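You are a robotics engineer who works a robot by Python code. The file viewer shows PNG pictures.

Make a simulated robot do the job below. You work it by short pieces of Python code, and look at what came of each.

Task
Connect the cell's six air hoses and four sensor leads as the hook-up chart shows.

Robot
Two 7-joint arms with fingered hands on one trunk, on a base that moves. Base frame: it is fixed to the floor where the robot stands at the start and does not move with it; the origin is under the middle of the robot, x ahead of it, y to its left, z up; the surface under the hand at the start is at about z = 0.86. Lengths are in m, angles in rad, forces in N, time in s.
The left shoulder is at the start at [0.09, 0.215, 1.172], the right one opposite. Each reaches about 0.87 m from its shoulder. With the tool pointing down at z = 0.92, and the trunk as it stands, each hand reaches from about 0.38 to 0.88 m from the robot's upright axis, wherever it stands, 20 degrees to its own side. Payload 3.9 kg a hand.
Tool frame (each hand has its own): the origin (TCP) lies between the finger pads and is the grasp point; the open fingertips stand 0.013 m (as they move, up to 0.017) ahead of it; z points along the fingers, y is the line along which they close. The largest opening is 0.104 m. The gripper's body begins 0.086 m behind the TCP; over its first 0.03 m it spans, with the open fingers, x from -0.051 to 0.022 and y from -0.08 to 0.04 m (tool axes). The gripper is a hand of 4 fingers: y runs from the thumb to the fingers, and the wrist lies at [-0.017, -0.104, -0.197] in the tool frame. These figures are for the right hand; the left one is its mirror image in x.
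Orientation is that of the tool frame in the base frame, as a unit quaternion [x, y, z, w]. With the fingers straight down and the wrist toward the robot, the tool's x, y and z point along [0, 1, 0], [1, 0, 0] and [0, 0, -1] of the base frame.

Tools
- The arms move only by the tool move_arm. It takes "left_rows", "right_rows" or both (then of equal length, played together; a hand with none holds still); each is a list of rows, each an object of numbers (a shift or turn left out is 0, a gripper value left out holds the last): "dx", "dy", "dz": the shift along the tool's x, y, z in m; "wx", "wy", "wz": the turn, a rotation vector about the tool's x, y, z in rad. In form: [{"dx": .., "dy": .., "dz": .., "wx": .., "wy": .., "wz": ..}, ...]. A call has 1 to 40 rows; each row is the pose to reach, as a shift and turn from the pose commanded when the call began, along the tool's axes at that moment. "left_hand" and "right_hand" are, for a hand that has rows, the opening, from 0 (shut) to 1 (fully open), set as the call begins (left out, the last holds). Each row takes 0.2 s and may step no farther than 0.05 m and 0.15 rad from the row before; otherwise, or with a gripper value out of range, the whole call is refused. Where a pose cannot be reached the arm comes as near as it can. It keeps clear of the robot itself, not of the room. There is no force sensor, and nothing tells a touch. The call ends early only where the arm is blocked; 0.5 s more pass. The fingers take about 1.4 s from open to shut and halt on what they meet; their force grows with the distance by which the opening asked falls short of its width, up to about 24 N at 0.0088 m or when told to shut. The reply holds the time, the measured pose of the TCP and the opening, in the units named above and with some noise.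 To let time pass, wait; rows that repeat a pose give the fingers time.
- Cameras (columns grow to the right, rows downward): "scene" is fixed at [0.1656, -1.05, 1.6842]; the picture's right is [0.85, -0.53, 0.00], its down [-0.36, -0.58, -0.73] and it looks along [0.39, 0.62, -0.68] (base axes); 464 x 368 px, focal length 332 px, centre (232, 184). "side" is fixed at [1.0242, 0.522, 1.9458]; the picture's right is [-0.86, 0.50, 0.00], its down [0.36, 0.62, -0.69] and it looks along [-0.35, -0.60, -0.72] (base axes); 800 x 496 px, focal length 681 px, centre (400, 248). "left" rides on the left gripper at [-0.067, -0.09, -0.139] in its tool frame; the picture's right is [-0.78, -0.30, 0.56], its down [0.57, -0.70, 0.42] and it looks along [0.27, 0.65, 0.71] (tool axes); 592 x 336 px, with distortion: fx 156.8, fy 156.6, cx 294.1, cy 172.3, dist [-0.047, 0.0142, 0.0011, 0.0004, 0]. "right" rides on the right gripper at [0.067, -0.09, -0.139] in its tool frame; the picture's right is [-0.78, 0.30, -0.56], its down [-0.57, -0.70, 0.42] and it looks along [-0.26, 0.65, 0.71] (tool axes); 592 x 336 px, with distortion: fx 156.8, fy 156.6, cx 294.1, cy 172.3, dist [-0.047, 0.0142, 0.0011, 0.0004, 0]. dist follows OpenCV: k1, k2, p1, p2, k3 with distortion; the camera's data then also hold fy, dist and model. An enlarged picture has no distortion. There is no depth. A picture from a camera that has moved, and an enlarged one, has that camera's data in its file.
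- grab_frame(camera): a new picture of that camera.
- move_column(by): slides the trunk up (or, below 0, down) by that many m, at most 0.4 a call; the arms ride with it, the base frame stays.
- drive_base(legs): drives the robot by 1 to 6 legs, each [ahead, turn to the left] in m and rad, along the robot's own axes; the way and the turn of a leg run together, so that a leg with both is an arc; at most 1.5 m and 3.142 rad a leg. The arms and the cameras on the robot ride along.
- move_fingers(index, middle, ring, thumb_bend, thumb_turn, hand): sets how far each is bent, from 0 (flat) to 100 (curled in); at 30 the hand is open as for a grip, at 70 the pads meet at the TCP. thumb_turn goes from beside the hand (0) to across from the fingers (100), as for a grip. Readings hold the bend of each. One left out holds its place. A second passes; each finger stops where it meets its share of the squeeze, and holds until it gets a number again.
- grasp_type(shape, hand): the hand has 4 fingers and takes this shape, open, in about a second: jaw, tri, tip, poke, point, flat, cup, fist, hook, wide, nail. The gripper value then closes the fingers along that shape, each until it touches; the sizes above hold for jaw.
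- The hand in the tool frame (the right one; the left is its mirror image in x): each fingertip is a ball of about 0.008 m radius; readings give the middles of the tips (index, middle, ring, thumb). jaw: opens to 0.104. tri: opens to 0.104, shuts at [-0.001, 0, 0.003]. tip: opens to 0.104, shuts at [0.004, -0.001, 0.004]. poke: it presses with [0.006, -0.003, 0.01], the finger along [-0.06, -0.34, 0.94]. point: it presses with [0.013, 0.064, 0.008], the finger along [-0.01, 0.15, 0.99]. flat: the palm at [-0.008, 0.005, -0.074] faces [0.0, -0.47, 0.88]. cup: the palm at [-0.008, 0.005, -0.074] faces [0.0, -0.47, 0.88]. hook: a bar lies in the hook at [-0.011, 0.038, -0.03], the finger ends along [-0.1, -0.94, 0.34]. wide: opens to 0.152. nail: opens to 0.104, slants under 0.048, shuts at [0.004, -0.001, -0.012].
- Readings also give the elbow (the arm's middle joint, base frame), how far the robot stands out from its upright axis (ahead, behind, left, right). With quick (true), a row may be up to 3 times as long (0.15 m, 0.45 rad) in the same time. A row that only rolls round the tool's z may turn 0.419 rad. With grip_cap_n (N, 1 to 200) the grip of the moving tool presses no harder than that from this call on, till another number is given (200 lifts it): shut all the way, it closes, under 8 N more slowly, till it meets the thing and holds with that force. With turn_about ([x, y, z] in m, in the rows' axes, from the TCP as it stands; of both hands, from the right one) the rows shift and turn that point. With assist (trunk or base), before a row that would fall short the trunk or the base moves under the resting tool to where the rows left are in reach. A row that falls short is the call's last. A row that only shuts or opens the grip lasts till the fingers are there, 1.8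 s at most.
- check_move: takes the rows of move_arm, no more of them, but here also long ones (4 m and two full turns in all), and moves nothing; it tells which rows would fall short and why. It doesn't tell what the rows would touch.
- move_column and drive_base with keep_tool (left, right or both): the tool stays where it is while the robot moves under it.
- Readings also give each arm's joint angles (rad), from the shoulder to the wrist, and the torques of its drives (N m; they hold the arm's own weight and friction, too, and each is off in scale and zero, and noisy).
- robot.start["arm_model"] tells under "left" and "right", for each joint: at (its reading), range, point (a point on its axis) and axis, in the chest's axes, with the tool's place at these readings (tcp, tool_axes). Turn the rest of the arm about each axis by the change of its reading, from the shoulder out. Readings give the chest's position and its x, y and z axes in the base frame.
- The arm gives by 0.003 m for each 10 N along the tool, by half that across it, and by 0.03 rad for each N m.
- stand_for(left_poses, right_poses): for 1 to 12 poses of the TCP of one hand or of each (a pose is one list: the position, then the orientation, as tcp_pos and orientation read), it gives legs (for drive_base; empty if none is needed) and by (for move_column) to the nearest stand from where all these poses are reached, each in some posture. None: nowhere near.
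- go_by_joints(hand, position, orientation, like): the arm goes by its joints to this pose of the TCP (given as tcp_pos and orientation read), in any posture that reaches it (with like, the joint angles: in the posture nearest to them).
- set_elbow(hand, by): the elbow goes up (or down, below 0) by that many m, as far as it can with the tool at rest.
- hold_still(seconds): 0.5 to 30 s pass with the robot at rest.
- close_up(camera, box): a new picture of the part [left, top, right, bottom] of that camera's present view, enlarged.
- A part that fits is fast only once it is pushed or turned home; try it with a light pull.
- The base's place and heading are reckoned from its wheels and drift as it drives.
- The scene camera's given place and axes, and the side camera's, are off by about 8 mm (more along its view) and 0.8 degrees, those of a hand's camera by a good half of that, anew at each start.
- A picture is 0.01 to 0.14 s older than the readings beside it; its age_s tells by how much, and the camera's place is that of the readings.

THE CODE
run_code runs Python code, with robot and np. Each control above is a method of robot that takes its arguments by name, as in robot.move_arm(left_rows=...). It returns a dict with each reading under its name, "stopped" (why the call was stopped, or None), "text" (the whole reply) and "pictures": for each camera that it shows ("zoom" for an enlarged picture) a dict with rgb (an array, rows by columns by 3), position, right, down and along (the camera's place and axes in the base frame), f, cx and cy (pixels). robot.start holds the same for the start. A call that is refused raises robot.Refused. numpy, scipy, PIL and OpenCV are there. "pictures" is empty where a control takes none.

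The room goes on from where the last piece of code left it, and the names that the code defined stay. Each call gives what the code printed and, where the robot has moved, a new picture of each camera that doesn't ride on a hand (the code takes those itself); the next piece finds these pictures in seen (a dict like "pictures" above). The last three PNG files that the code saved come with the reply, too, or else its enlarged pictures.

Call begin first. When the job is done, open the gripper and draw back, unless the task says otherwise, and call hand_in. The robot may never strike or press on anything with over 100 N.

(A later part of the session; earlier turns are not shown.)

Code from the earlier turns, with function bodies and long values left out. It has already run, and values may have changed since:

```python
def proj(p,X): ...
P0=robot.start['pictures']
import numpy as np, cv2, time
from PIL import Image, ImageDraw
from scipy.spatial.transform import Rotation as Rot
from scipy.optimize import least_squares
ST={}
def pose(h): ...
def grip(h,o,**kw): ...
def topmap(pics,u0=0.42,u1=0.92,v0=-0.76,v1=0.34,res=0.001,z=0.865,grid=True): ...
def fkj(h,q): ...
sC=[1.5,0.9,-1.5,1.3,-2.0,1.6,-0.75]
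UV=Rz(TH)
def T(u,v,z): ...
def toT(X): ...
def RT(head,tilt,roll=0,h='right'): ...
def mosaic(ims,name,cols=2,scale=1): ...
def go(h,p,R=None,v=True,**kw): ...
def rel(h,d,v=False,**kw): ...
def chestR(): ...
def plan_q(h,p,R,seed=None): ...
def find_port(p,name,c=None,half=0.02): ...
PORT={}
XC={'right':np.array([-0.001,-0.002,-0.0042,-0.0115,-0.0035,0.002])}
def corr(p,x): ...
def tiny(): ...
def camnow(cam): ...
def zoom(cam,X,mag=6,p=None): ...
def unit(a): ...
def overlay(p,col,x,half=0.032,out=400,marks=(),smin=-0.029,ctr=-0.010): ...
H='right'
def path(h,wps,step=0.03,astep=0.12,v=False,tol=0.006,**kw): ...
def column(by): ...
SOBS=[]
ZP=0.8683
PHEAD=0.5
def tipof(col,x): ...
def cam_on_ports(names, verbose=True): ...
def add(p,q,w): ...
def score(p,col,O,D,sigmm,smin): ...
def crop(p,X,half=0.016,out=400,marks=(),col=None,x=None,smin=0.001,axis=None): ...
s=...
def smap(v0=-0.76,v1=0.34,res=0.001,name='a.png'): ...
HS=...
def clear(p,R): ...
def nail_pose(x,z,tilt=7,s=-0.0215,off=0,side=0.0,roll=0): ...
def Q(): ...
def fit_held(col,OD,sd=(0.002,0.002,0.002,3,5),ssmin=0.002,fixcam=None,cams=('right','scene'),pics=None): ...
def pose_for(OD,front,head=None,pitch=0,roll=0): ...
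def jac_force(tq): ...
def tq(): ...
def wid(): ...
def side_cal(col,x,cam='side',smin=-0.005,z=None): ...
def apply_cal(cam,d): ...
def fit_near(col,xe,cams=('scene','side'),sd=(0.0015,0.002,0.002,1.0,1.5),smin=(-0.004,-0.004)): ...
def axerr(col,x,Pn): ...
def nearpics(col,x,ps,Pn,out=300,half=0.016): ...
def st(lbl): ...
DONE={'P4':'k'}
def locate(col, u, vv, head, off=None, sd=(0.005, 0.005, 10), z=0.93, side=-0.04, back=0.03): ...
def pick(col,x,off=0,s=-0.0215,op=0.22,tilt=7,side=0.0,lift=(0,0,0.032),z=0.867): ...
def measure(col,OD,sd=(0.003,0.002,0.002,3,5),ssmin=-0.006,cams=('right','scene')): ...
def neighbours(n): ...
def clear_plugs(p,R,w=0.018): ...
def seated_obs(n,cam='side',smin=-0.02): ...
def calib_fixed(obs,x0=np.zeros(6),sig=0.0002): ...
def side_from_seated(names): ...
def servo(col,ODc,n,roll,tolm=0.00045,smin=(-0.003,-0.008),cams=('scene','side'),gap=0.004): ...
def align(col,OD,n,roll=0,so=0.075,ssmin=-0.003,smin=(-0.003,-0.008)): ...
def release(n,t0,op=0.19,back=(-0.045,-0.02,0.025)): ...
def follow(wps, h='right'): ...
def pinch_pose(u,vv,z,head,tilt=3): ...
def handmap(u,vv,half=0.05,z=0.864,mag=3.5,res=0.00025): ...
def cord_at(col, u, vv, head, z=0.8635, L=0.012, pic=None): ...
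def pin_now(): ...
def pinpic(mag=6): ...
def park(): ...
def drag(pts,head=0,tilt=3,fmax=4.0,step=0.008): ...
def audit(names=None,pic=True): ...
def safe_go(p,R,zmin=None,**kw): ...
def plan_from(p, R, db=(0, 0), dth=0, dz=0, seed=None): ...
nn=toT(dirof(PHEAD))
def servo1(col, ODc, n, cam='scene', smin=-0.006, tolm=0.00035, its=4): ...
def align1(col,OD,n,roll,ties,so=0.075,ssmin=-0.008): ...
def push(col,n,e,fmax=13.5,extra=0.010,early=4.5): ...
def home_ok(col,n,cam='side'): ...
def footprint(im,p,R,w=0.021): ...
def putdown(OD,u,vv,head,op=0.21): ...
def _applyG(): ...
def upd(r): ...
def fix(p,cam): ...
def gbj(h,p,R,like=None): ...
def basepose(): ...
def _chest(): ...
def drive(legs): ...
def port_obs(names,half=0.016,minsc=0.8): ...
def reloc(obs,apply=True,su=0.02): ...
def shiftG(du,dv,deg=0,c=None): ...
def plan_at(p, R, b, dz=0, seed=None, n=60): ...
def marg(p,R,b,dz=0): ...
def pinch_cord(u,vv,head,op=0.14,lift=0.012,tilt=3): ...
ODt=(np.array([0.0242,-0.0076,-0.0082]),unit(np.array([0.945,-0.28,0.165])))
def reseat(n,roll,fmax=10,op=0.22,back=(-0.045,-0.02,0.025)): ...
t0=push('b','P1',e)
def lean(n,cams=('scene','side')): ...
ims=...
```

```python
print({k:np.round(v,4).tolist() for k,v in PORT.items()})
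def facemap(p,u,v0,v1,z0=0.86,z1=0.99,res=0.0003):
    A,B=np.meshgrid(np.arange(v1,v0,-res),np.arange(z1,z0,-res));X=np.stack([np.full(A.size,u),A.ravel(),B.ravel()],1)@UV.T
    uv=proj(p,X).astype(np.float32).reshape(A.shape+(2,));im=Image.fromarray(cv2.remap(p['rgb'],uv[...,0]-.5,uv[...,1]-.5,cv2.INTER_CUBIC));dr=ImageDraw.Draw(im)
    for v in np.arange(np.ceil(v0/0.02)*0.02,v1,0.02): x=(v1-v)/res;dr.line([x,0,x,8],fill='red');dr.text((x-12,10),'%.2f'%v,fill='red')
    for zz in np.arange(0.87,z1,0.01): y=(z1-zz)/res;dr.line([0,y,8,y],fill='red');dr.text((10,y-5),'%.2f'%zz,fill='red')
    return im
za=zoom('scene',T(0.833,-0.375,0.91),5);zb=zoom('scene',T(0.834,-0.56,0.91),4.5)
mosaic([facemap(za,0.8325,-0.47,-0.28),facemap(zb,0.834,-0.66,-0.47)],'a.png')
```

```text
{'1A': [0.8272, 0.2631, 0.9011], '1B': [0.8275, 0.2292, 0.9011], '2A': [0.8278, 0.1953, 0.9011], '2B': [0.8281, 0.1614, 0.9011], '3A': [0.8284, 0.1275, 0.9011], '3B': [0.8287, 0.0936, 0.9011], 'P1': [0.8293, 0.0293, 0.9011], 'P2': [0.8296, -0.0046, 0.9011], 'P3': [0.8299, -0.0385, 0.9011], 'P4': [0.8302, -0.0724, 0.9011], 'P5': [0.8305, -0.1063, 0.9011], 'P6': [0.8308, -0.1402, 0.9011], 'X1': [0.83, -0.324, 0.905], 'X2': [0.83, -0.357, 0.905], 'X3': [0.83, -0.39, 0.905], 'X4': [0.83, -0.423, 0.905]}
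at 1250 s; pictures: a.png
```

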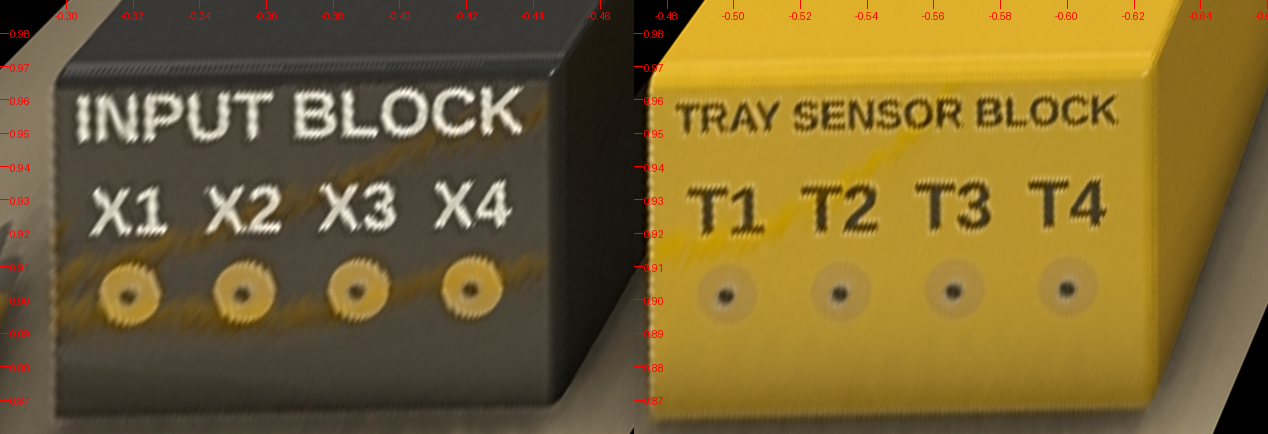

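```python
def uface(v): return 0.8272+(0.2631-v)*0.0089
for i in range(4):
    v=-0.319-0.0339*i;PORT['X%d'%(i+1)]=np.array([uface(v),v,0.9011])
for i in range(4):
    v=-0.498-0.0339*i;PORT['T%d'%(i+1)]=np.array([uface(v),v,0.9011])
gbj(H,T(0.62,-0.25,0.97),RT(-30,7))
VIEWS=[]
for pos,hd,names in [((0.68,-0.20,0.93),-10,['X1','X2','X3','X4']),((0.70,-0.36,0.925),-12,['X1','X2','X3','X4','T1']),((0.68,-0.44,0.925),5,['X1','X2','X3','X4','T1','T2']),((0.66,-0.50,0.925),-15,['X3','X4','T1','T2','T3','T4'])]:
    go(H,T(*pos),RT(hd,10),v=False);print(pos,Q());VIEWS.append(port_obs(names,half=0.014,minsc=0.7))
mosaic([o[3] for v in VIEWS for o in v],'a.png',cols=10)
```

```text
right gbj [ 0.6187 -0.2497  0.9693] (array([-0.0013,  0.0003, -0.0007]), array([ 0.0033, -0.0036, -0.0004])) [1.244, 2.189, -1.915, 1.915, -1.812, 1.429, -0.456]
(0.68, -0.2, 0.93) [ 1.21  1.97 -1.89  1.89 -1.99  1.3  -0.47]
X1 [0.  0.4 0.1] 0.95 0.02
X2 [0.  0.6 0.1] 0.95 0.04
X3 [ 0.   0.8 -0.2] 0.93 0.09
X4 [ 0.   1.4 -0.1] 0.94 0.09
(0.7, -0.36, 0.925) [ 1.05  2.03 -1.96  1.51 -1.83  0.96 -0.83]
X1 [ 0.  -0.5  1.7] 0.93 0.05
X2 [ 0.  -0.1  1.7] 0.93 0.06
X3 [0.  0.4 1.7] 0.94 0.04
X4 [0.  0.9 1.7] 0.95 0.03
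T1 [0.  1.9 1.9] 0.98 0.02
(0.68, -0.44, 0.925) [ 0.95  2.1  -2.07  1.41 -1.76  0.52 -1.18]
X2 [ 0.  -1.5  0.6] 0.93 0.01
X3 [ 0.  -1.3  0.6] 0.94 0.02
X4 [ 0.  -1.   0.6] 0.94 0.02
T1 [ 0.  -0.7  0.7] 0.97 0.02
T2 [ 0.  -0.3  0.6] 0.98 0.02
(0.66, -0.5, 0.925) [ 0.9   1.99 -2.16  1.18 -1.41  0.62 -1.2 ]
T1 [ 0.  -1.8  2.2] 0.95 0.02
T2 [ 0.  -1.3  2.1] 0.96 0.01
T3 [ 0.  -0.8  2.2] 0.97 0.02
T4 [ 0.  -0.4  2.1] 0.97 0.02
at 1257 s; pictures: scene, side, a.png
```

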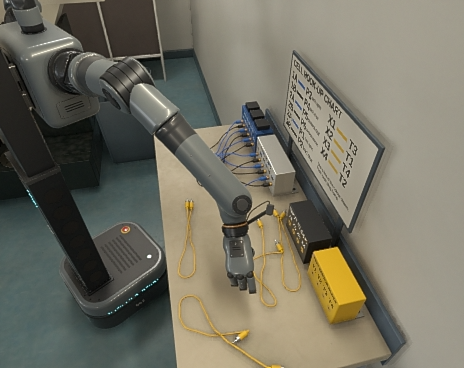

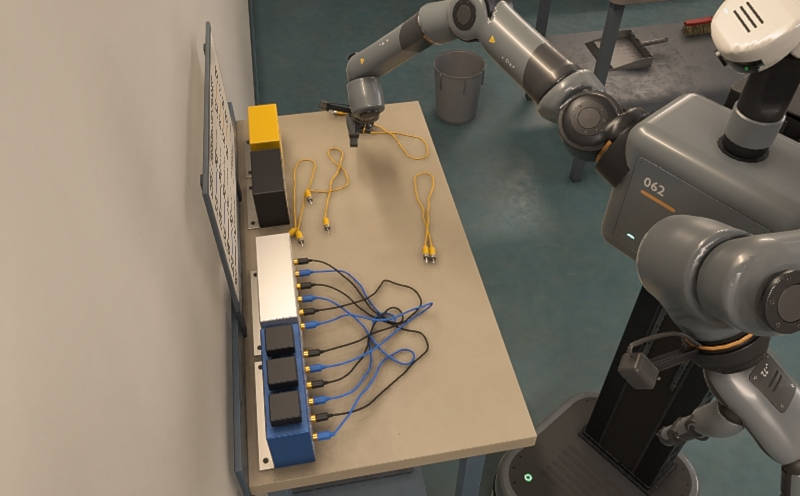

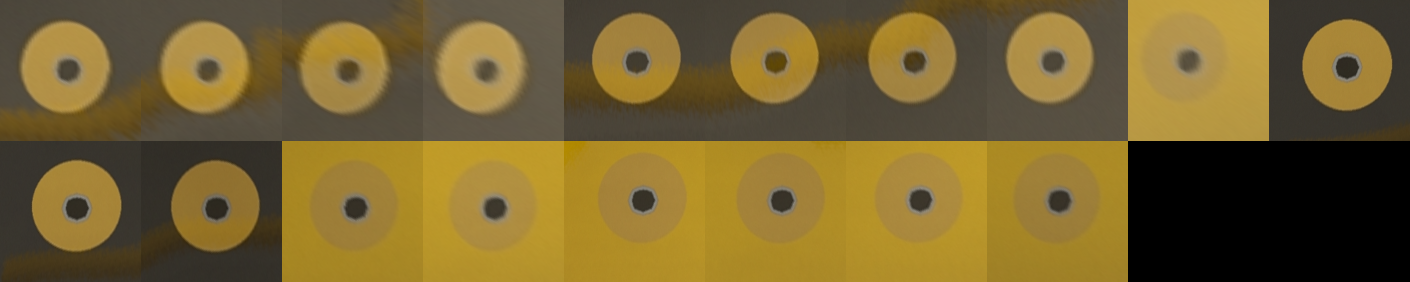

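```python
go(H,T(0.55,-0.30,1.0),RT(-60,8),v=False)
SO2=[]
for n in ['X1','X2','X3','X4','T1','T2','T3','T4']:
    z=zoom('scene',UV@PORT[n],6);o=find_port(z,n,half=0.014);print(n,np.round((o['X']-PORT[n])*1e3,2),round(o['score'],2))
    raw={k:z[k] for k in ('f','cx','cy')};raw.update({k:P0['scene'][k] for k in ('position','right','down','along')});SO2.append((raw,n,o['uv']))
print(type(SOBS),type(SOBS[0]),len(SOBS[0]))
def model(y):
    P={}
    for b,k in (('X',0),('T',2)):
        for i in range(4): P[b+str(i+1)]=np.array([y[k]+i*y[4]*0.0089,y[k+1]-i*y[4],y[5]])
    return P
def viewapp(p,w):
    p=dict(p);Rr=Rot.from_rotvec(w[3:]).as_matrix();t=p['tool'][0];p['position']=t+Rr@(p['position']-t)+w[:3]
    for k in ('right','down','along'): p[k]=Rr@p[k]
    return p
def f(y,scene=True):
    P=model(y);r=[(y[4]-0.0339)/0.0001,(y[5]-0.9011)/0.0002]
    for j,vw in enumerate(VIEWS):
        w=y[12+6*j:18+6*j];r+=list(w[:3]/0.001)+list(w[3:]/0.004)
        for z,n,uv,_ in vw: r+=list((proj(viewapp(z,w),UV@P[n])[0]-uv)/z['f']*np.linalg.norm(UV@P[n]-z['position'])/0.00012)
    x=y[6:12];r+=list(x[:3]/[0.008,0.008,0.012])+list(x[3:]/0.012)
    for p,X,uv in SOBS+([(p,P[n],uv) for p,n,uv in SO2] if scene else []): r+=list((proj(corr(p,x),UV@X)[0]-uv)/p['f']*np.linalg.norm(UV@X-p['position'])/0.0002)
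    return np.array(r)
y0=np.r_[PORT['X1'][:2],PORT['T1'][:2],0.0339,0.9011,XC['scene'],np.zeros(6*len(VIEWS))]
for scn in (False,True):
    s=least_squares(f,y0,args=(scn,),x_scale=1e-3);print(np.round(s.x[:6],5),np.round(s.x[6:12],4),round(s.cost,1),len(s.fun),np.round(np.sqrt(np.diag(np.linalg.inv(s.jac.T@s.jac)))[:4]*1e3,2))
print(np.round(s.fun[-16:]*0.2,2));tiny()
```

```text
X1 [0.   0.56 0.24] 0.94
X2 [0.   0.68 0.05] 0.94
X3 [0.   0.75 0.02] 0.95
X4 [0.   0.9  0.04] 0.93
T1 [0.   0.54 0.02] 0.97
T2 [ 0.    0.68 -0.07] 0.97
T3 [0.   0.7  0.04] 0.97
T4 [0.   0.88 0.02] 0.97
<class 'list'> <class 'tuple'> 4
Traceback (most recent call last):
  File "code190", line 26, in <module>
    s=least_squares(f,y0,args=(scn,),x_scale=1e-3);print(np.round(s.x[:6],5),np.round(s.x[6:12],4),round(s.cost,1),len(s.fun),np.round(np.sqrt(np.diag(np.linalg.inv(s.jac.T@s.jac)))[:4]*1e3,2))
  File "code190", line 22, in f
    for p,X,uv in SOBS+([(p,P[n],uv) for p,n,uv in SO2] if scene else []): r+=list((proj(corr(p,x),UV@X)[0]-uv)/p['f']*np.linalg.norm(UV@X-p['position'])/0.0002)
        ^^^^^^
ValueError: too many values to unpack (expected 3)
at 1259 s; pictures: scene, side, 1905_zoom.png, 1906_zoom.png, 1907_zoom.png
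```

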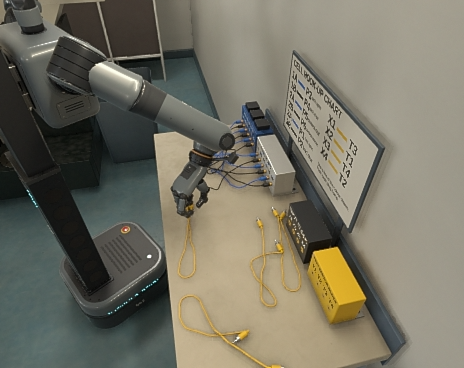

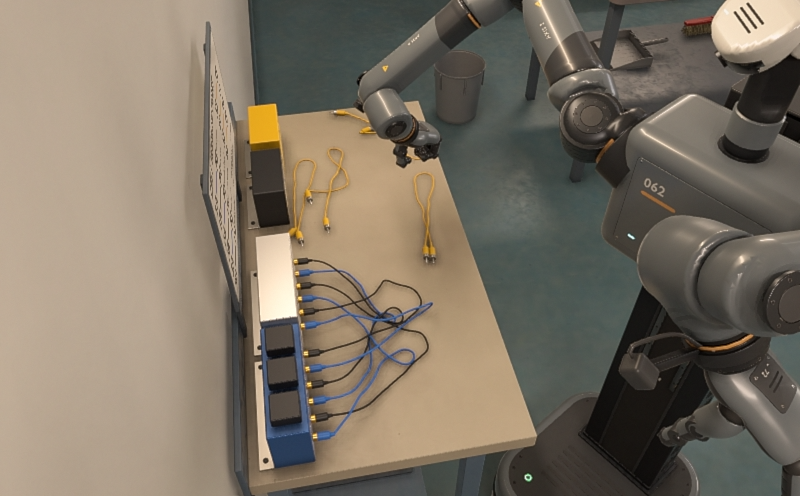

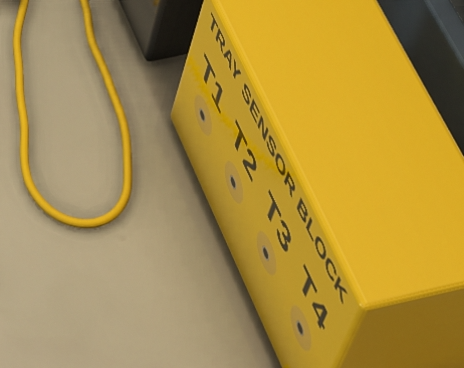

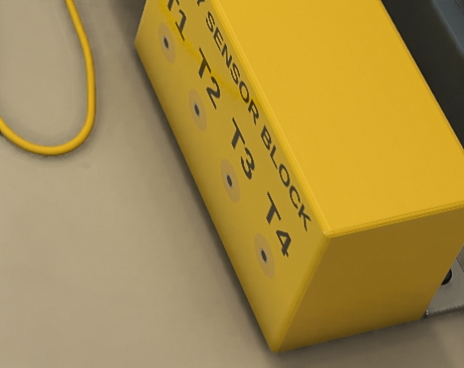

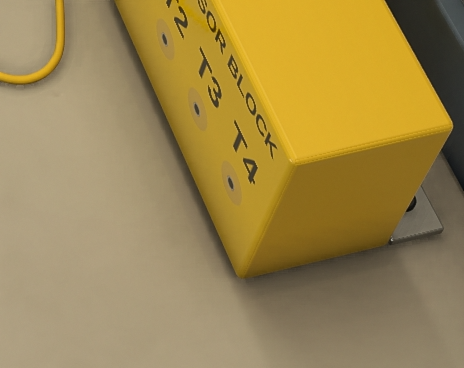

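```python
for i in range(4):
    v=-0.31845-0.0338*i;PORT['X%d'%(i+1)]=np.array([uface(v),v,0.9011])
    v=-0.49745-0.0338*i;PORT['T%d'%(i+1)]=np.array([uface(v),v,0.9011])
def ground(p,px,z=0):
    d=p['along']+p['right']*(px[0]-p['cx'])/p['f']+p['down']*(px[1]-p['cy'])/p['f'];return toT(p['position']+d*(z-p['position'][2])/d[2])
ps=camnow('side');print('side table leg',ground(ps,(575,180)),ground(ps,(530,97)),'bin',ground(ps,(455,122)))
ODy=ODt
tests={'X1':pose_for(ODy,PORT['X1']+[0.008,0,0],roll=25),'X1r0':pose_for(ODy,PORT['X1']-[0.09,0,0],roll=0),'T4':pose_for(ODy,PORT['T4']+[0.008,0,0],roll=25),'T4so':pose_for(ODy,PORT['T4']-[0.09,0,0],roll=25),'T1-':pose_for(ODy,PORT['T1']-[0.09,0,0],roll=-23),
 'p1':nail_pose([0.60,-0.25,ZP,20,0],0.867,off=10,tilt=9),'p2':nail_pose([0.55,-0.13,ZP,0,0],0.867,off=10,tilt=9),'p3':nail_pose([0.56,-0.62,ZP,0,0],0.867,off=10,tilt=9),'p4':nail_pose([0.68,-0.70,ZP,-70,0],0.867,off=10,tilt=9),'p5':nail_pose([0.75,-0.25,ZP,88,0],0.867,off=10,tilt=9),'p6':nail_pose([0.55,-0.40,ZP,0,0],0.867,off=10,tilt=9),'p7':nail_pose([0.55,-0.13,ZP,88,0],0.867,off=10,tilt=9)}
print(list(tests))
for b in ((0.13,-0.15,30),(0.13,-0.22,30),(0.10,-0.22,30),(0.10,-0.30,30),(0.10,-0.22,15),(0.10,-0.30,40),(0.08,-0.15,15)):
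    print(b,[float(marg(*tests[k],b,0)) for k in tests])
tiny()
```

```text
side table leg [-0.3698 -1.2618  0.    ] [-0.3697 -1.9066  0.    ] bin [ 0.0487 -1.7661 -0.    ]
['X1', 'X1r0', 'T4', 'T4so', 'T1-', 'p1', 'p2', 'p3', 'p4', 'p5', 'p6', 'p7']
(0.13, -0.15, 30) [0.79, 0.49, 0.79, 0.65, 0.4, 0.4, 0.46, 0.5, 0.64, 0.34, 0.25, 0.05]
(0.13, -0.22, 30) [0.73, 0.45, 0.93, 0.65, 0.33, 0.47, 0.46, 0.37, 0.61, 0.33, 0.3, 0.27]
(0.1, -0.22, 30) [0.72, 0.46, 0.8, 0.72, 0.34, 0.49, 0.45, 0.45, 0.56, 0.4, 0.37, 0.25]
(0.1, -0.3, 30) [0.67, 0.42, 0.87, 0.78, 0.29, 0.48, 0.42, 0.36, 0.52, 0.43, 0.46, 0.44]
(0.1, -0.22, 15) [0.65, 0.44, 0.54, 0.87, 0.33, 0.52, 0.43, 0.51, 0.43, 0.51, 0.47, 0.37]
(0.1, -0.3, 40) [0.73, 0.44, 0.84, 0.58, 0.31, 0.47, 0.44, 0.33, 0.66, 0.37, 0.38, 0.37]
(0.08, -0.15, 15) [0.59, 0.48, -0.023, 0.89, 0.41, 0.54, 0.46, 0.62, -0.057, 0.61, 0.52, 0.21]
at 1259 s; pictures: n.png
```

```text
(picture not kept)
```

```python
go(H,T(0.53,-0.24,1.07),RT(-50,8))
drive([(-0.08,0),(0,55)])
drive([(-0.40,0)])
drive([(0,-60),(0.07,0)])
p,R=pose(H);print(toT(p),toT(pose('left')[0]));gbj(H,p,R);tiny()
```

```text
right at [ 0.5329 -0.2398  1.0702] err [0.0029 0.0002 0.0002] [-0.0058  0.002   0.0018] q [ 1.03  2.55 -1.58  2.17 -1.55  1.64 -0.3 ]
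 base [ 0.0618  0.1079 84.5872] (array([ 0.0011,  0.0021, -0.0011]), array([-0.0024, -0.0024,  0.0022]))
 base [ 0.0268 -0.2843 84.358 ] (array([ 0.0018,  0.0037, -0.0013]), array([-0.0045, -0.0008,  0.0021]))
 base [ 0.0918 -0.2572 26.3746] (array([ 0.0031,  0.0029, -0.0016]), array([-0.0028,  0.0043,  0.0002]))
[ 0.4628 -0.6704  1.0684] [0.4323 0.1919 1.353 ]
right gbj [ 0.4621 -0.6711  1.0681] (array([-0.0007, -0.0007, -0.0003]), array([0., 0., 0.])) [0.956, 2.534, -1.536, 2.166, -1.518, 1.606, -0.293]
at 1273 s; pictures: scene, side, n.png
```

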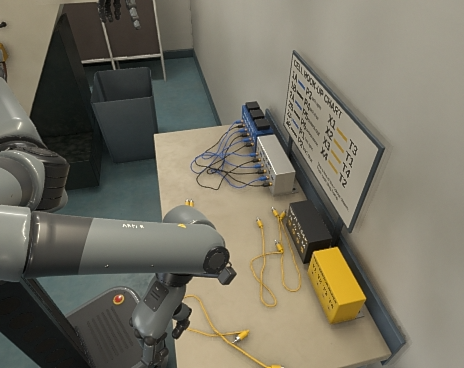

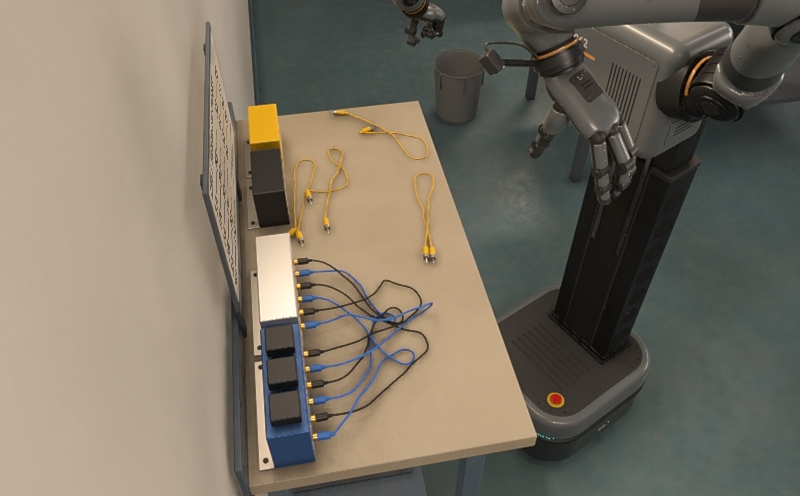

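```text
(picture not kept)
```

```python
path(H,[(T(0.58,-0.55,1.03),RT(-20,8)),(T(0.66,-0.46,0.95),RT(-10,10))],step=0.03)
z=zoom(H,T(0.833,-0.46,0.91),1.6);im=facemap(z,0.8336,-0.66,-0.27,res=0.0004);dr=ImageDraw.Draw(im)
for n in PORT:
    if n[0] in 'XT': x_,y_=(-0.27-PORT[n][1])/0.0004,(0.99-0.9011)/0.0004;dr.line([x_-5,y_,x_+5,y_],fill='lime');dr.line([x_,y_-5,x_,y_+5],fill='lime')
im.save('a.png');print(Q())
```

```text
[ 1.02  1.54 -1.38  1.83 -1.94  1.68 -0.31]
at 1275 s; pictures: scene, side, a.png
```

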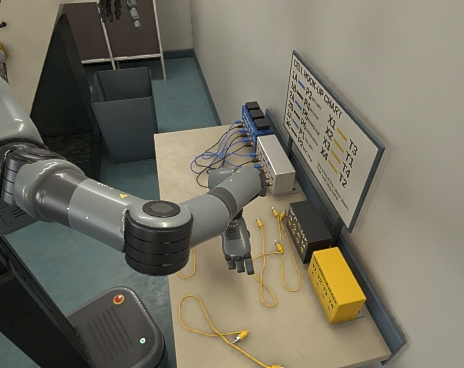

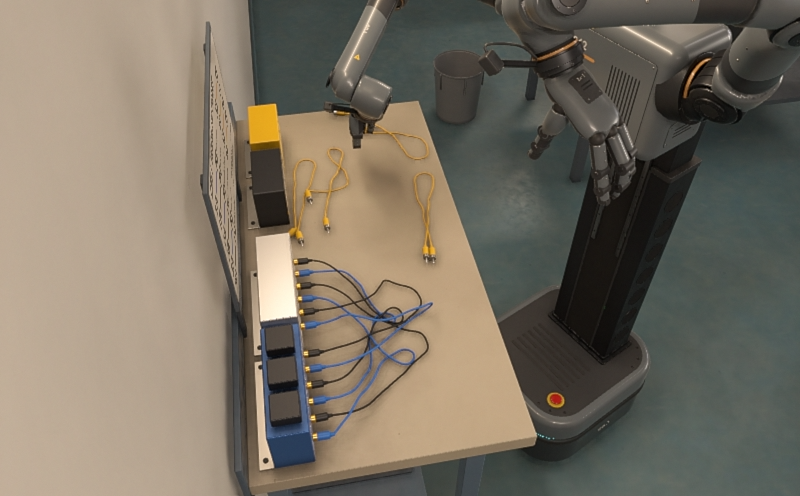

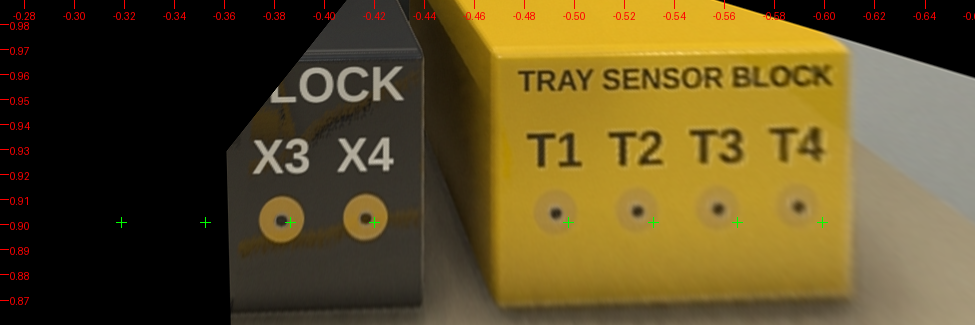

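```python
XT=['X1','X2','X3','X4','T1','T2','T3','T4']
for rep in range(2):
    ob=[]
    for pos,hd,names in [((0.68,-0.36,0.93),-10,XT[:5]),((0.69,-0.47,0.925),-5,XT[1:7]),((0.69,-0.60,0.925),0,XT[3:])][::(1 if rep==0 else -1)]:
        go(H,T(*pos),RT(hd,10),v=False);ob+=port_obs(names,half=0.018 if rep==0 else 0.014,minsc=0.8)
    y=reloc(ob)
path(H,[(T(0.62,-0.3,1.03),RT(0,8)),(T(0.60,-0.02,1.06),RT(0,8))],step=0.03)
smap(-0.74,-0.08,0.0006)
```

```text
X1 [ 0.  4. -0.] 0.93 0.01
X2 [0.  4.3 0.4] 0.93 0.03
X3 [0.  4.7 0.9] 0.94 0.03
X4 [0.  5.3 1.1] 0.94 0.05
T1 [0.  7.5 2.1] 0.98 0.02
X3 [0.  5.  2.4] 0.93 0.03
X4 [0.  5.4 2.8] 0.94 0.03
T1 [0.  7.2 3.6] 0.97 0.01
T2 [0.  8.3 3.9] 0.97 0.02
T3 [0.  9.5 4.2] 0.98 0.02
T2 [0.  4.6 5. ] 0.96 0.01
T3 [0.  5.5 5.5] 0.96 0.01
T4 [0.  6.6 5.9] 0.96 0.02
reloc du,dv,dz mm [-1.52 -4.52 -0.17] deg -0.666 res mm [-0.3  0.7 -0.4  0.3 -0.4  0.1 -0.5 -0.3 -0.7 -0.8  2.1 -0.4  1.2 -0.2  0.3 -0.3  0.2 -0.6  0.  -0.8  0.1  1.1 -0.2  1.  -0.4  0.8]
T1 [ 0.  -0.6 -0.4] 0.94 0.02
T2 [ 0.  -0.8 -0.7] 0.95 0.01
T3 [ 0.  -1.1 -1. ] 0.95 0.01
T4 [ 0.  -1.5 -1.2] 0.96 0.02
X3 [ 0.  -0.1  0.6] 0.92 0.03
X4 [ 0.  -0.2  0.1] 0.92 0.03
T1 [ 0.  -0.9 -0.8] 0.96 0.01
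T2 [ 0.  -1.4 -1.2] 0.97 0.02
T3 [ 0.  -2.1 -1.7] 0.97 0.02
X1 [0.  1.1 2.9] 0.93 0.01
X2 [0.  1.3 2.5] 0.94 0.02
X3 [0.  1.3 2. ] 0.94 0.04
X4 [0.  1.3 1.5] 0.93 0.05
T1 [0.  0.7 0.6] 0.98 0.02
reloc du,dv,dz mm [-0.29  0.44  0.35] deg 0.591 res mm [-0.3  0.2 -0.2  0.5 -0.1  0.7  0.1  0.8 -0.6 -0.9 -0.7 -0.5 -0.4 -0.  -0.3  0.1 -0.2  0.2  0.8 -1.2  0.6 -0.6  0.4 -0.2  0.4 -0.1  0.6  0.3]
at 1287 s; pictures: scene, side, a.png
```

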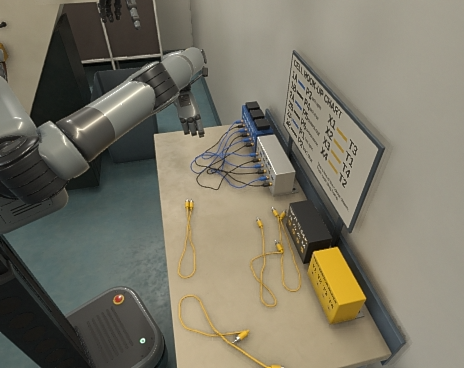

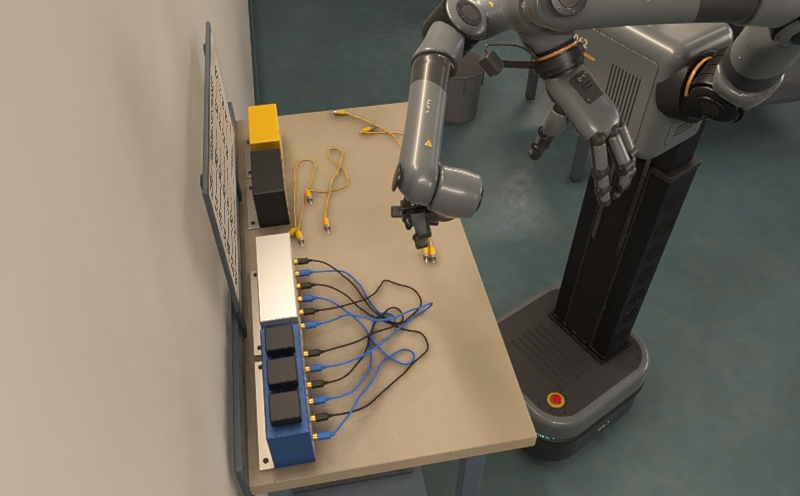

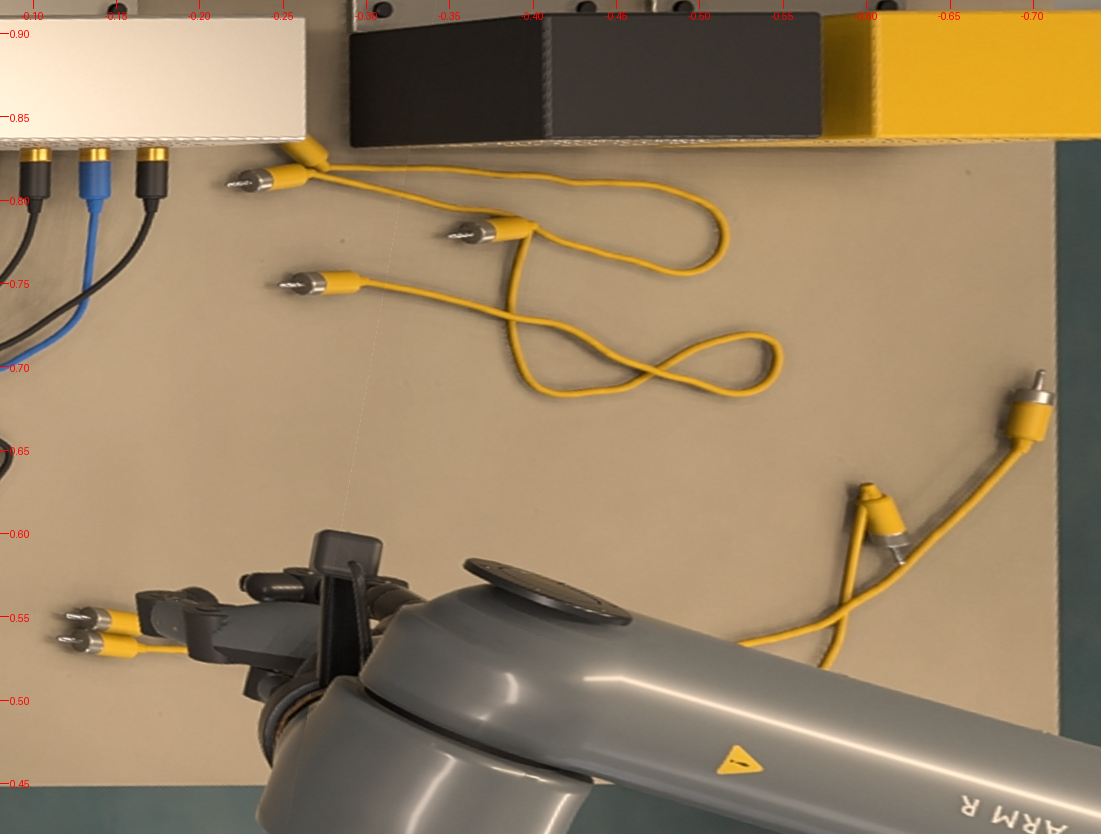

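```python
src='''
def segdist(a,d,P):
    t=np.clip((P-a)@d,0.0,2);return np.linalg.norm(P-a-t[:,None]*d,axis=1)
def vis(X,p,R,q):
    e,B,J,pts=fkj(H,q);C=chestR();W=np.array(ST['chest position'])+pts@C.T
    arm=np.concatenate([np.linspace(W[i],W[i+1],8) for i in range(1,6)]);S=p+HS[:,:3]@R.T
    palm=p+np.array([[x,y,z] for x in (-0.035,-0.01,0.008) for y,z in ((0.03,-0.085),(0.01,-0.10),(-0.02,-0.12),(-0.05,-0.14))])@R.T
    out={}
    for c in ('scene','side'):
        d=unit(camnow(c)['position']-X);out[c]=(round(float(segdist(X,d,arm).min()-0.05),3),round(float(min((segdist(X,d,S)-HS[:,3]).min(),segdist(X,d,palm).min()-0.016)),3))
    return out
'''
open('lib26.py','w').write(src);exec(src)
for n in ('X1','X2','X4','T1','T2','T4'):
    for r in (-23,-10,0,25):
        p,R=pose_for(ODt,PORT[n]-0.0173*nn,roll=r);q,e_,m,_=plan_q(H,p,R,sC);print(n,r,round(m,2),vis(UV@(PORT[n]-0.01*nn),p,R,q),clear(*pose_for(ODt,PORT[n],roll=r)))
```

```text
X1 -23 0.17 {'scene': (0.115, 0.013), 'side': (0.001, -0.002)} (0.0098, 6)
X1 -10 0.33 {'scene': (0.108, 0.013), 'side': (0.001, 0.002)} (0.0104, 6)
X1 0 0.43 {'scene': (0.098, 0.01), 'side': (0.019, 0.01)} (0.0099, 6)
X1 25 0.68 {'scene': (0.053, 0.002), 'side': (0.068, 0.012)} (0.0042, 9)
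X2 -23 0.23 {'scene': (0.114, 0.013), 'side': (0.0, -0.004)} (0.0042, 9)
X2 -10 0.36 {'scene': (0.107, 0.012), 'side': (0.003, 0.004)} (0.0035, 10)
X2 0 0.45 {'scene': (0.096, 0.009), 'side': (0.021, 0.01)} (0.0035, 10)
X2 25 0.7 {'scene': (0.053, -0.0), 'side': (0.07, 0.012)} (0.0042, 9)
X4 -23 0.29 {'scene': (0.113, 0.013), 'side': (-0.001, -0.007)} (0.0032, 12)
X4 -10 0.41 {'scene': (0.103, 0.011), 'side': (0.006, 0.007)} (0.0035, 10)
X4 0 0.5 {'scene': (0.091, 0.006), 'side': (0.024, 0.01)} (0.0035, 10)
X4 25 0.74 {'scene': (0.046, -0.003), 'side': (0.073, 0.012)} (0.0042, 9)
T1 -23 0.36 {'scene': (0.11, 0.013), 'side': (-0.003, -0.005)} (0.0032, 12)
T1 -10 0.47 {'scene': (0.099, 0.009), 'side': (0.01, 0.01)} (0.0036, 10)
T1 0 0.56 {'scene': (0.085, 0.004), 'side': (0.027, 0.011)} (0.0036, 10)
T1 25 0.81 {'scene': (0.036, -0.004), 'side': (0.076, 0.012)} (0.0042, 9)
T2 -23 0.39 {'scene': (0.109, 0.011), 'side': (-0.003, -0.003)} (0.0032, 12)
T2 -10 0.51 {'scene': (0.096, 0.007), 'side': (0.011, 0.01)} (0.0036, 10)
T2 0 0.6 {'scene': (0.082, 0.002), 'side': (0.029, 0.011)} (0.0036, 10)
T2 25 0.83 {'scene': (0.031, -0.003), 'side': (0.077, 0.012)} (0.0042, 9)
T4 -23 0.47 {'scene': (0.106, 0.009), 'side': (-0.003, -0.003)} (0.0032, 12)
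T4 -10 0.59 {'scene': (0.091, 0.004), 'side': (0.013, 0.01)} (0.0036, 10)
T4 0 0.68 {'scene': (0.075, 0.0), 'side': (0.031, 0.011)} (0.0036, 10)
T4 25 0.88 {'scene': (0.021, -0.0), 'side': (0.079, 0.012)} (0.0042, 9)
at 1287 s; pictures: none, as the robot has not moved
```

```python
for pt,hd in (((0.76,-0.465),80),((0.758,-0.485),95),((0.765,-0.508),135),((0.765,-0.508),-45),((0.78,-0.517),0)):
    p,R=pinch_pose(*pt,0.867,hd,5);print(pt,hd,clear(p,R),marg(p,R,basepose()))
grip(H,0.14)
path(H,[(T(0.64,-0.3,1.03),RT(20,8)),(T(0.70,-0.50,0.97),RT(60,8))],step=0.03)
z=zoom(H,T(0.76,-0.44,0.863),3)
topmap([z],u0=0.66,u1=0.85,v0=-0.57,v1=-0.30,res=0.0003,z=0.863).save('a.png');print(Q())
```

```text
(0.76, -0.465) 80 (0.0174, 2) 0.56
(0.758, -0.485) 95 (0.0201, 2) 0.74
(0.765, -0.508) 135 (0.0096, 14) 0.09
(0.765, -0.508) -45 (0.0148, 12) 0.42
(0.78, -0.517) 0 (0.0165, 17) 0.7
[ 1.74  2.01 -2.22  2.01 -2.26  0.84 -1.44]
at 1292 s; pictures: scene, side, a.png
```

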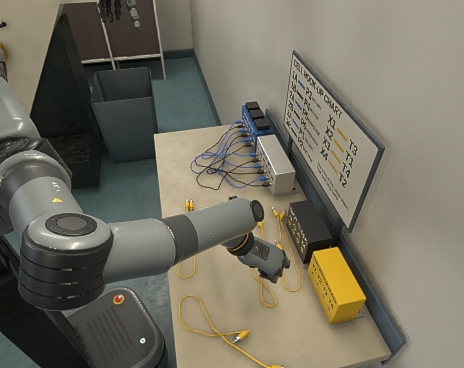

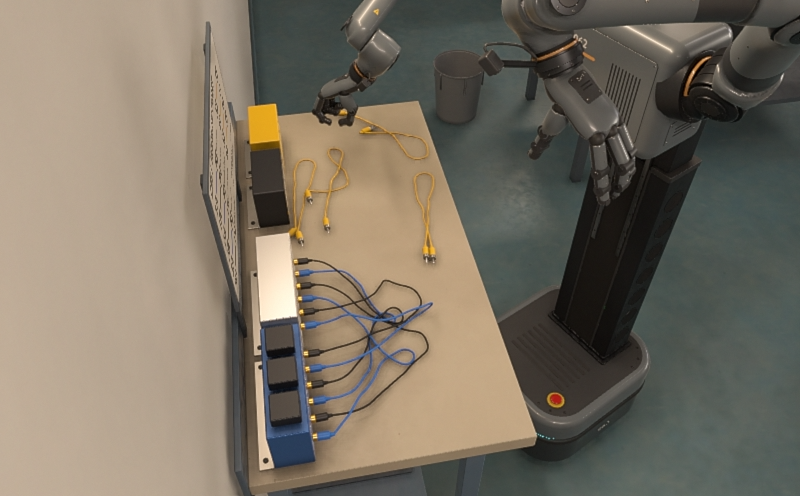

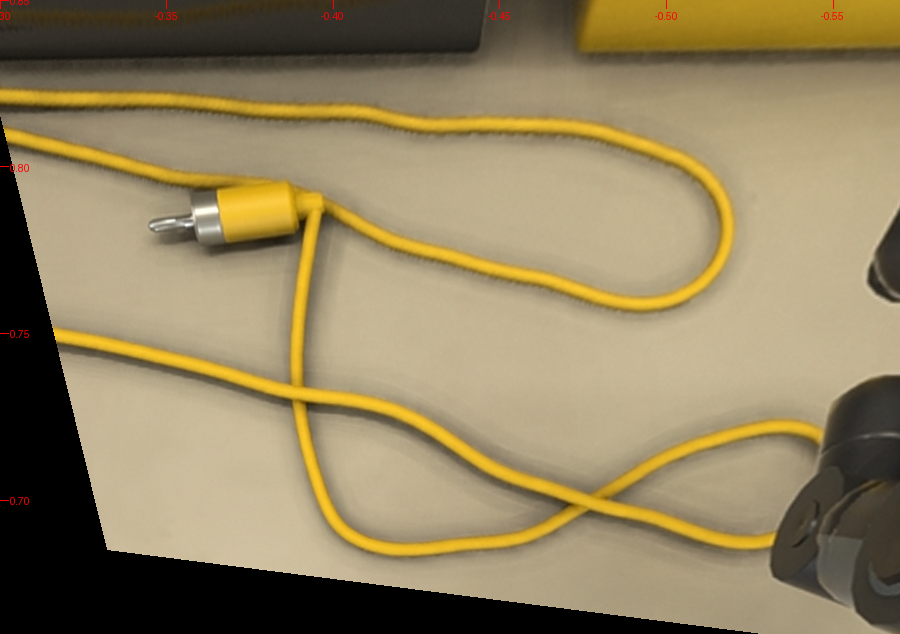

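```python
c,sc,p=cord_at('y',0.770,-0.448,77,z=0.863,L=0.009);print(c,sc)
pinch_cord(c[0],c[1],75,op=0.125,tilt=4,lift=0.03)
im0=pinpic(3)
drag([(0.765,-0.43,0.96),(0.76,-0.39,1.03)],head=60,tilt=4,step=0.012,fmax=6)
drag([(0.76,-0.34,1.08)],head=30,tilt=4,step=0.012,fmax=6)
im1=zoom('scene',T(0.78,-0.33,0.92),3.5)
column(0.08);column(0.06)
mosaic([im0,im1,zoom('side',T(0.78,-0.33,0.95),4)],'a.png',cols=3,scale=0.8)
```

```text
[ 0.7693 -0.4478  0.863 ] 0.9834005727487451
Fz -3.378787556062075 [-0.0011 -0.0008  0.0018]
width 0.0021 [ 0.0085  0.0064 -0.0124  0.0011 -0.0108 -0.0122]
width 0.0 [ 0.0067  0.0038 -0.0103  0.0012 -0.0092 -0.0127]
(0.765, -0.43, 0.96) dF [-0.2  0.3  1.4] err [ 0.4 -0.2  0.7] [ 1.54  1.59 -2.01  1.73 -2.13  0.9  -1.35]
(0.76, -0.39, 1.03) dF [0.1 0.6 0.9] err [ 0.7 -1.6  0.7] [ 1.65  1.63 -1.92  1.81 -2.04  1.08 -1.43]
(0.76, -0.34, 1.08) dF [-0.7 -1.1  1.7] err [ 0.6  0.1 -0.3] [ 1.78  1.36 -1.91  1.63 -1.82  1.51 -1.02]
column [-0.806, 0.134] (array([ 0.0011, -0.0001, -0.0009]), array([0.0009, 0.0021, 0.0039]))
column [-0.866, 0.074] (array([ 0.0008, -0.0006, -0.0013]), array([0.0009, 0.0021, 0.0039]))
at 1308 s; pictures: scene, side, a.png
```

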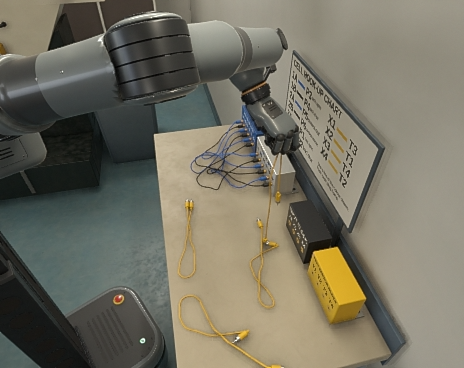

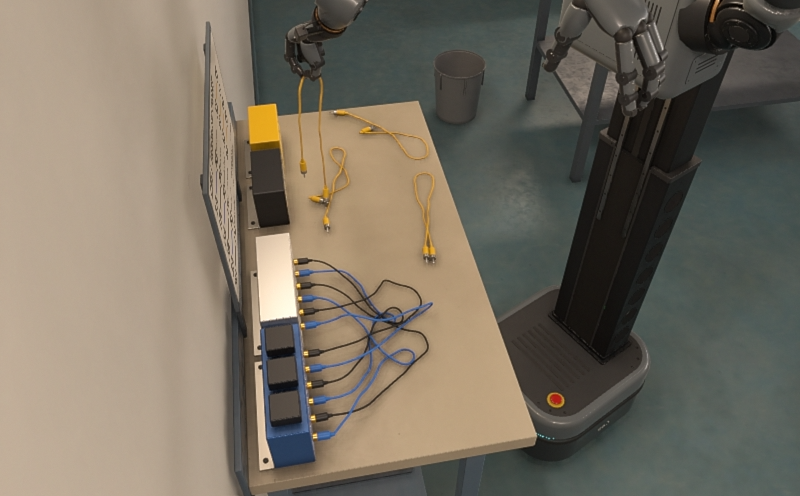

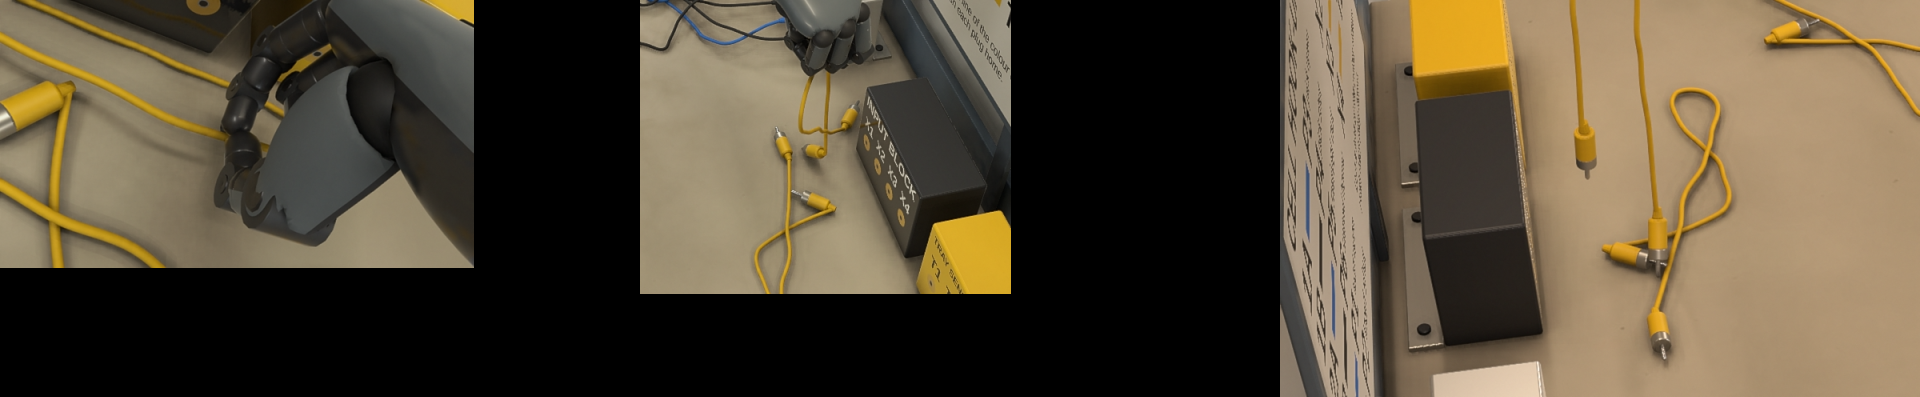

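```python
column(0.04)
path(H,[pinch_pose(0.70,-0.42,1.26,20,4),pinch_pose(0.665,-0.54,1.26,10,4)],step=0.012,astep=0.06)
upd(robot.hold_still(seconds=1.0))
path(H,[pinch_pose(0.66,-0.54,1.225,10,4),pinch_pose(0.645,-0.49,1.20,10,4),pinch_pose(0.63,-0.40,1.16,10,4),pinch_pose(0.63,-0.30,1.13,5,4)],step=0.012,astep=0.06)
column(-0.04)
path(H,[pinch_pose(0.68,-0.22,1.09,0,4)],step=0.012,astep=0.06)
mosaic([zoom('scene',T(0.66,-0.35,0.9),2.5),zoom('side',T(0.66,-0.35,0.9),3)],'a.png');print(Q())
```

```text
column [-0.906, 0.034] (array([ 0.0023, -0.0001, -0.0014]), array([0.0009, 0.0021, 0.0039]))
column [-0.866, 0.074] (array([ 0.0002, -0.001 , -0.0001]), array([ 0.0054, -0.0017,  0.003 ]))
[ 1.54  0.8  -1.88  1.29 -1.57  1.63 -0.33]
at 1327 s; pictures: scene, side, a.png
```

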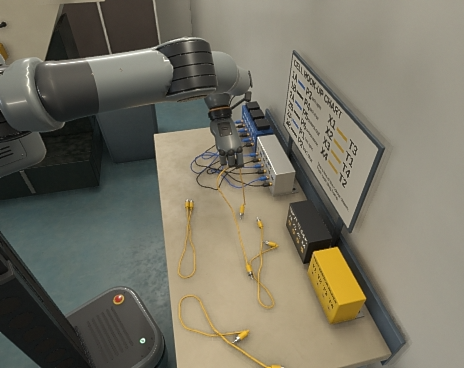

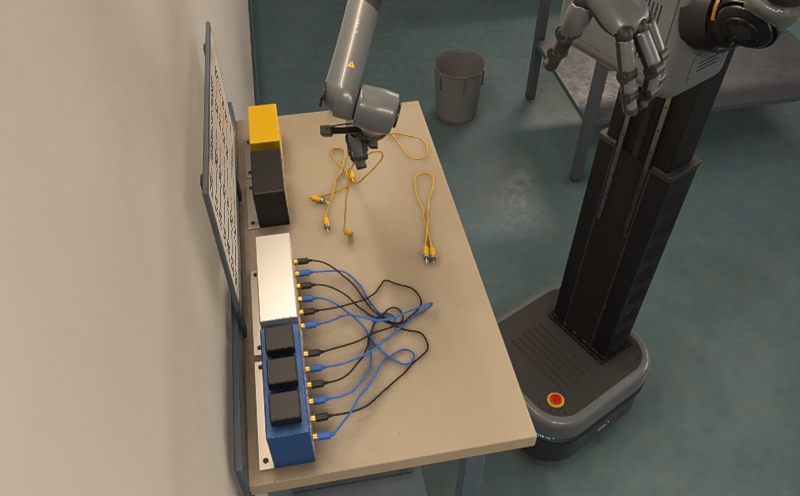

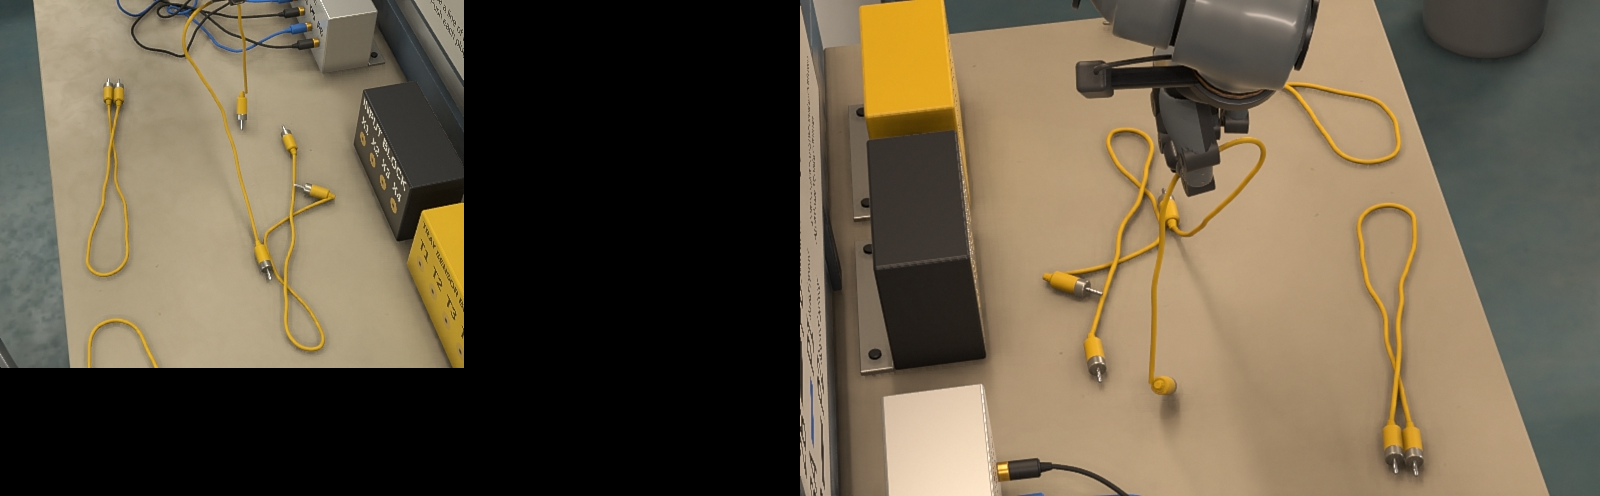

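```python
column(-0.02)
path(H,[pinch_pose(0.66,-0.20,1.05,0,4),pinch_pose(0.62,-0.16,1.01,0,4),pinch_pose(0.585,-0.11,0.97,-10,4)],step=0.012,astep=0.06)
im0=zoom('scene',T(0.66,-0.30,0.9),2.5)
path(H,[pinch_pose(0.575,-0.10,0.93,-15,4),pinch_pose(0.59,-0.135,0.90,-15,4)],step=0.012,astep=0.06)
grip(H,0.16,grip_cap_n=5);rel(H,[0,0,0.015],step=0.005);rel(H,[0,0,0.10])
column(-0.02);path(H,[(T(0.58,-0.2,1.15),RT(0,8))]);column(-0.10)
path(H,[(T(0.56,-0.45,1.08),RT(-20,8)),(T(0.60,-0.70,1.08),RT(-20,8))]);smap(-0.74,-0.02,0.00065)
```

```text
column [-0.846, 0.094] (array([ 0.0007, -0.001 , -0.0007]), array([0.0038, 0.0015, 0.0014]))
column [-0.826, 0.114] (array([-0.0006, -0.0021, -0.0002]), array([-0.0013,  0.0046,  0.0013]))
column [-0.726, 0.214] (array([ 0.0003, -0.0006,  0.    ]), array([0.0037, 0.0021, 0.0008]))
at 1349 s; pictures: scene, side, a.png
```

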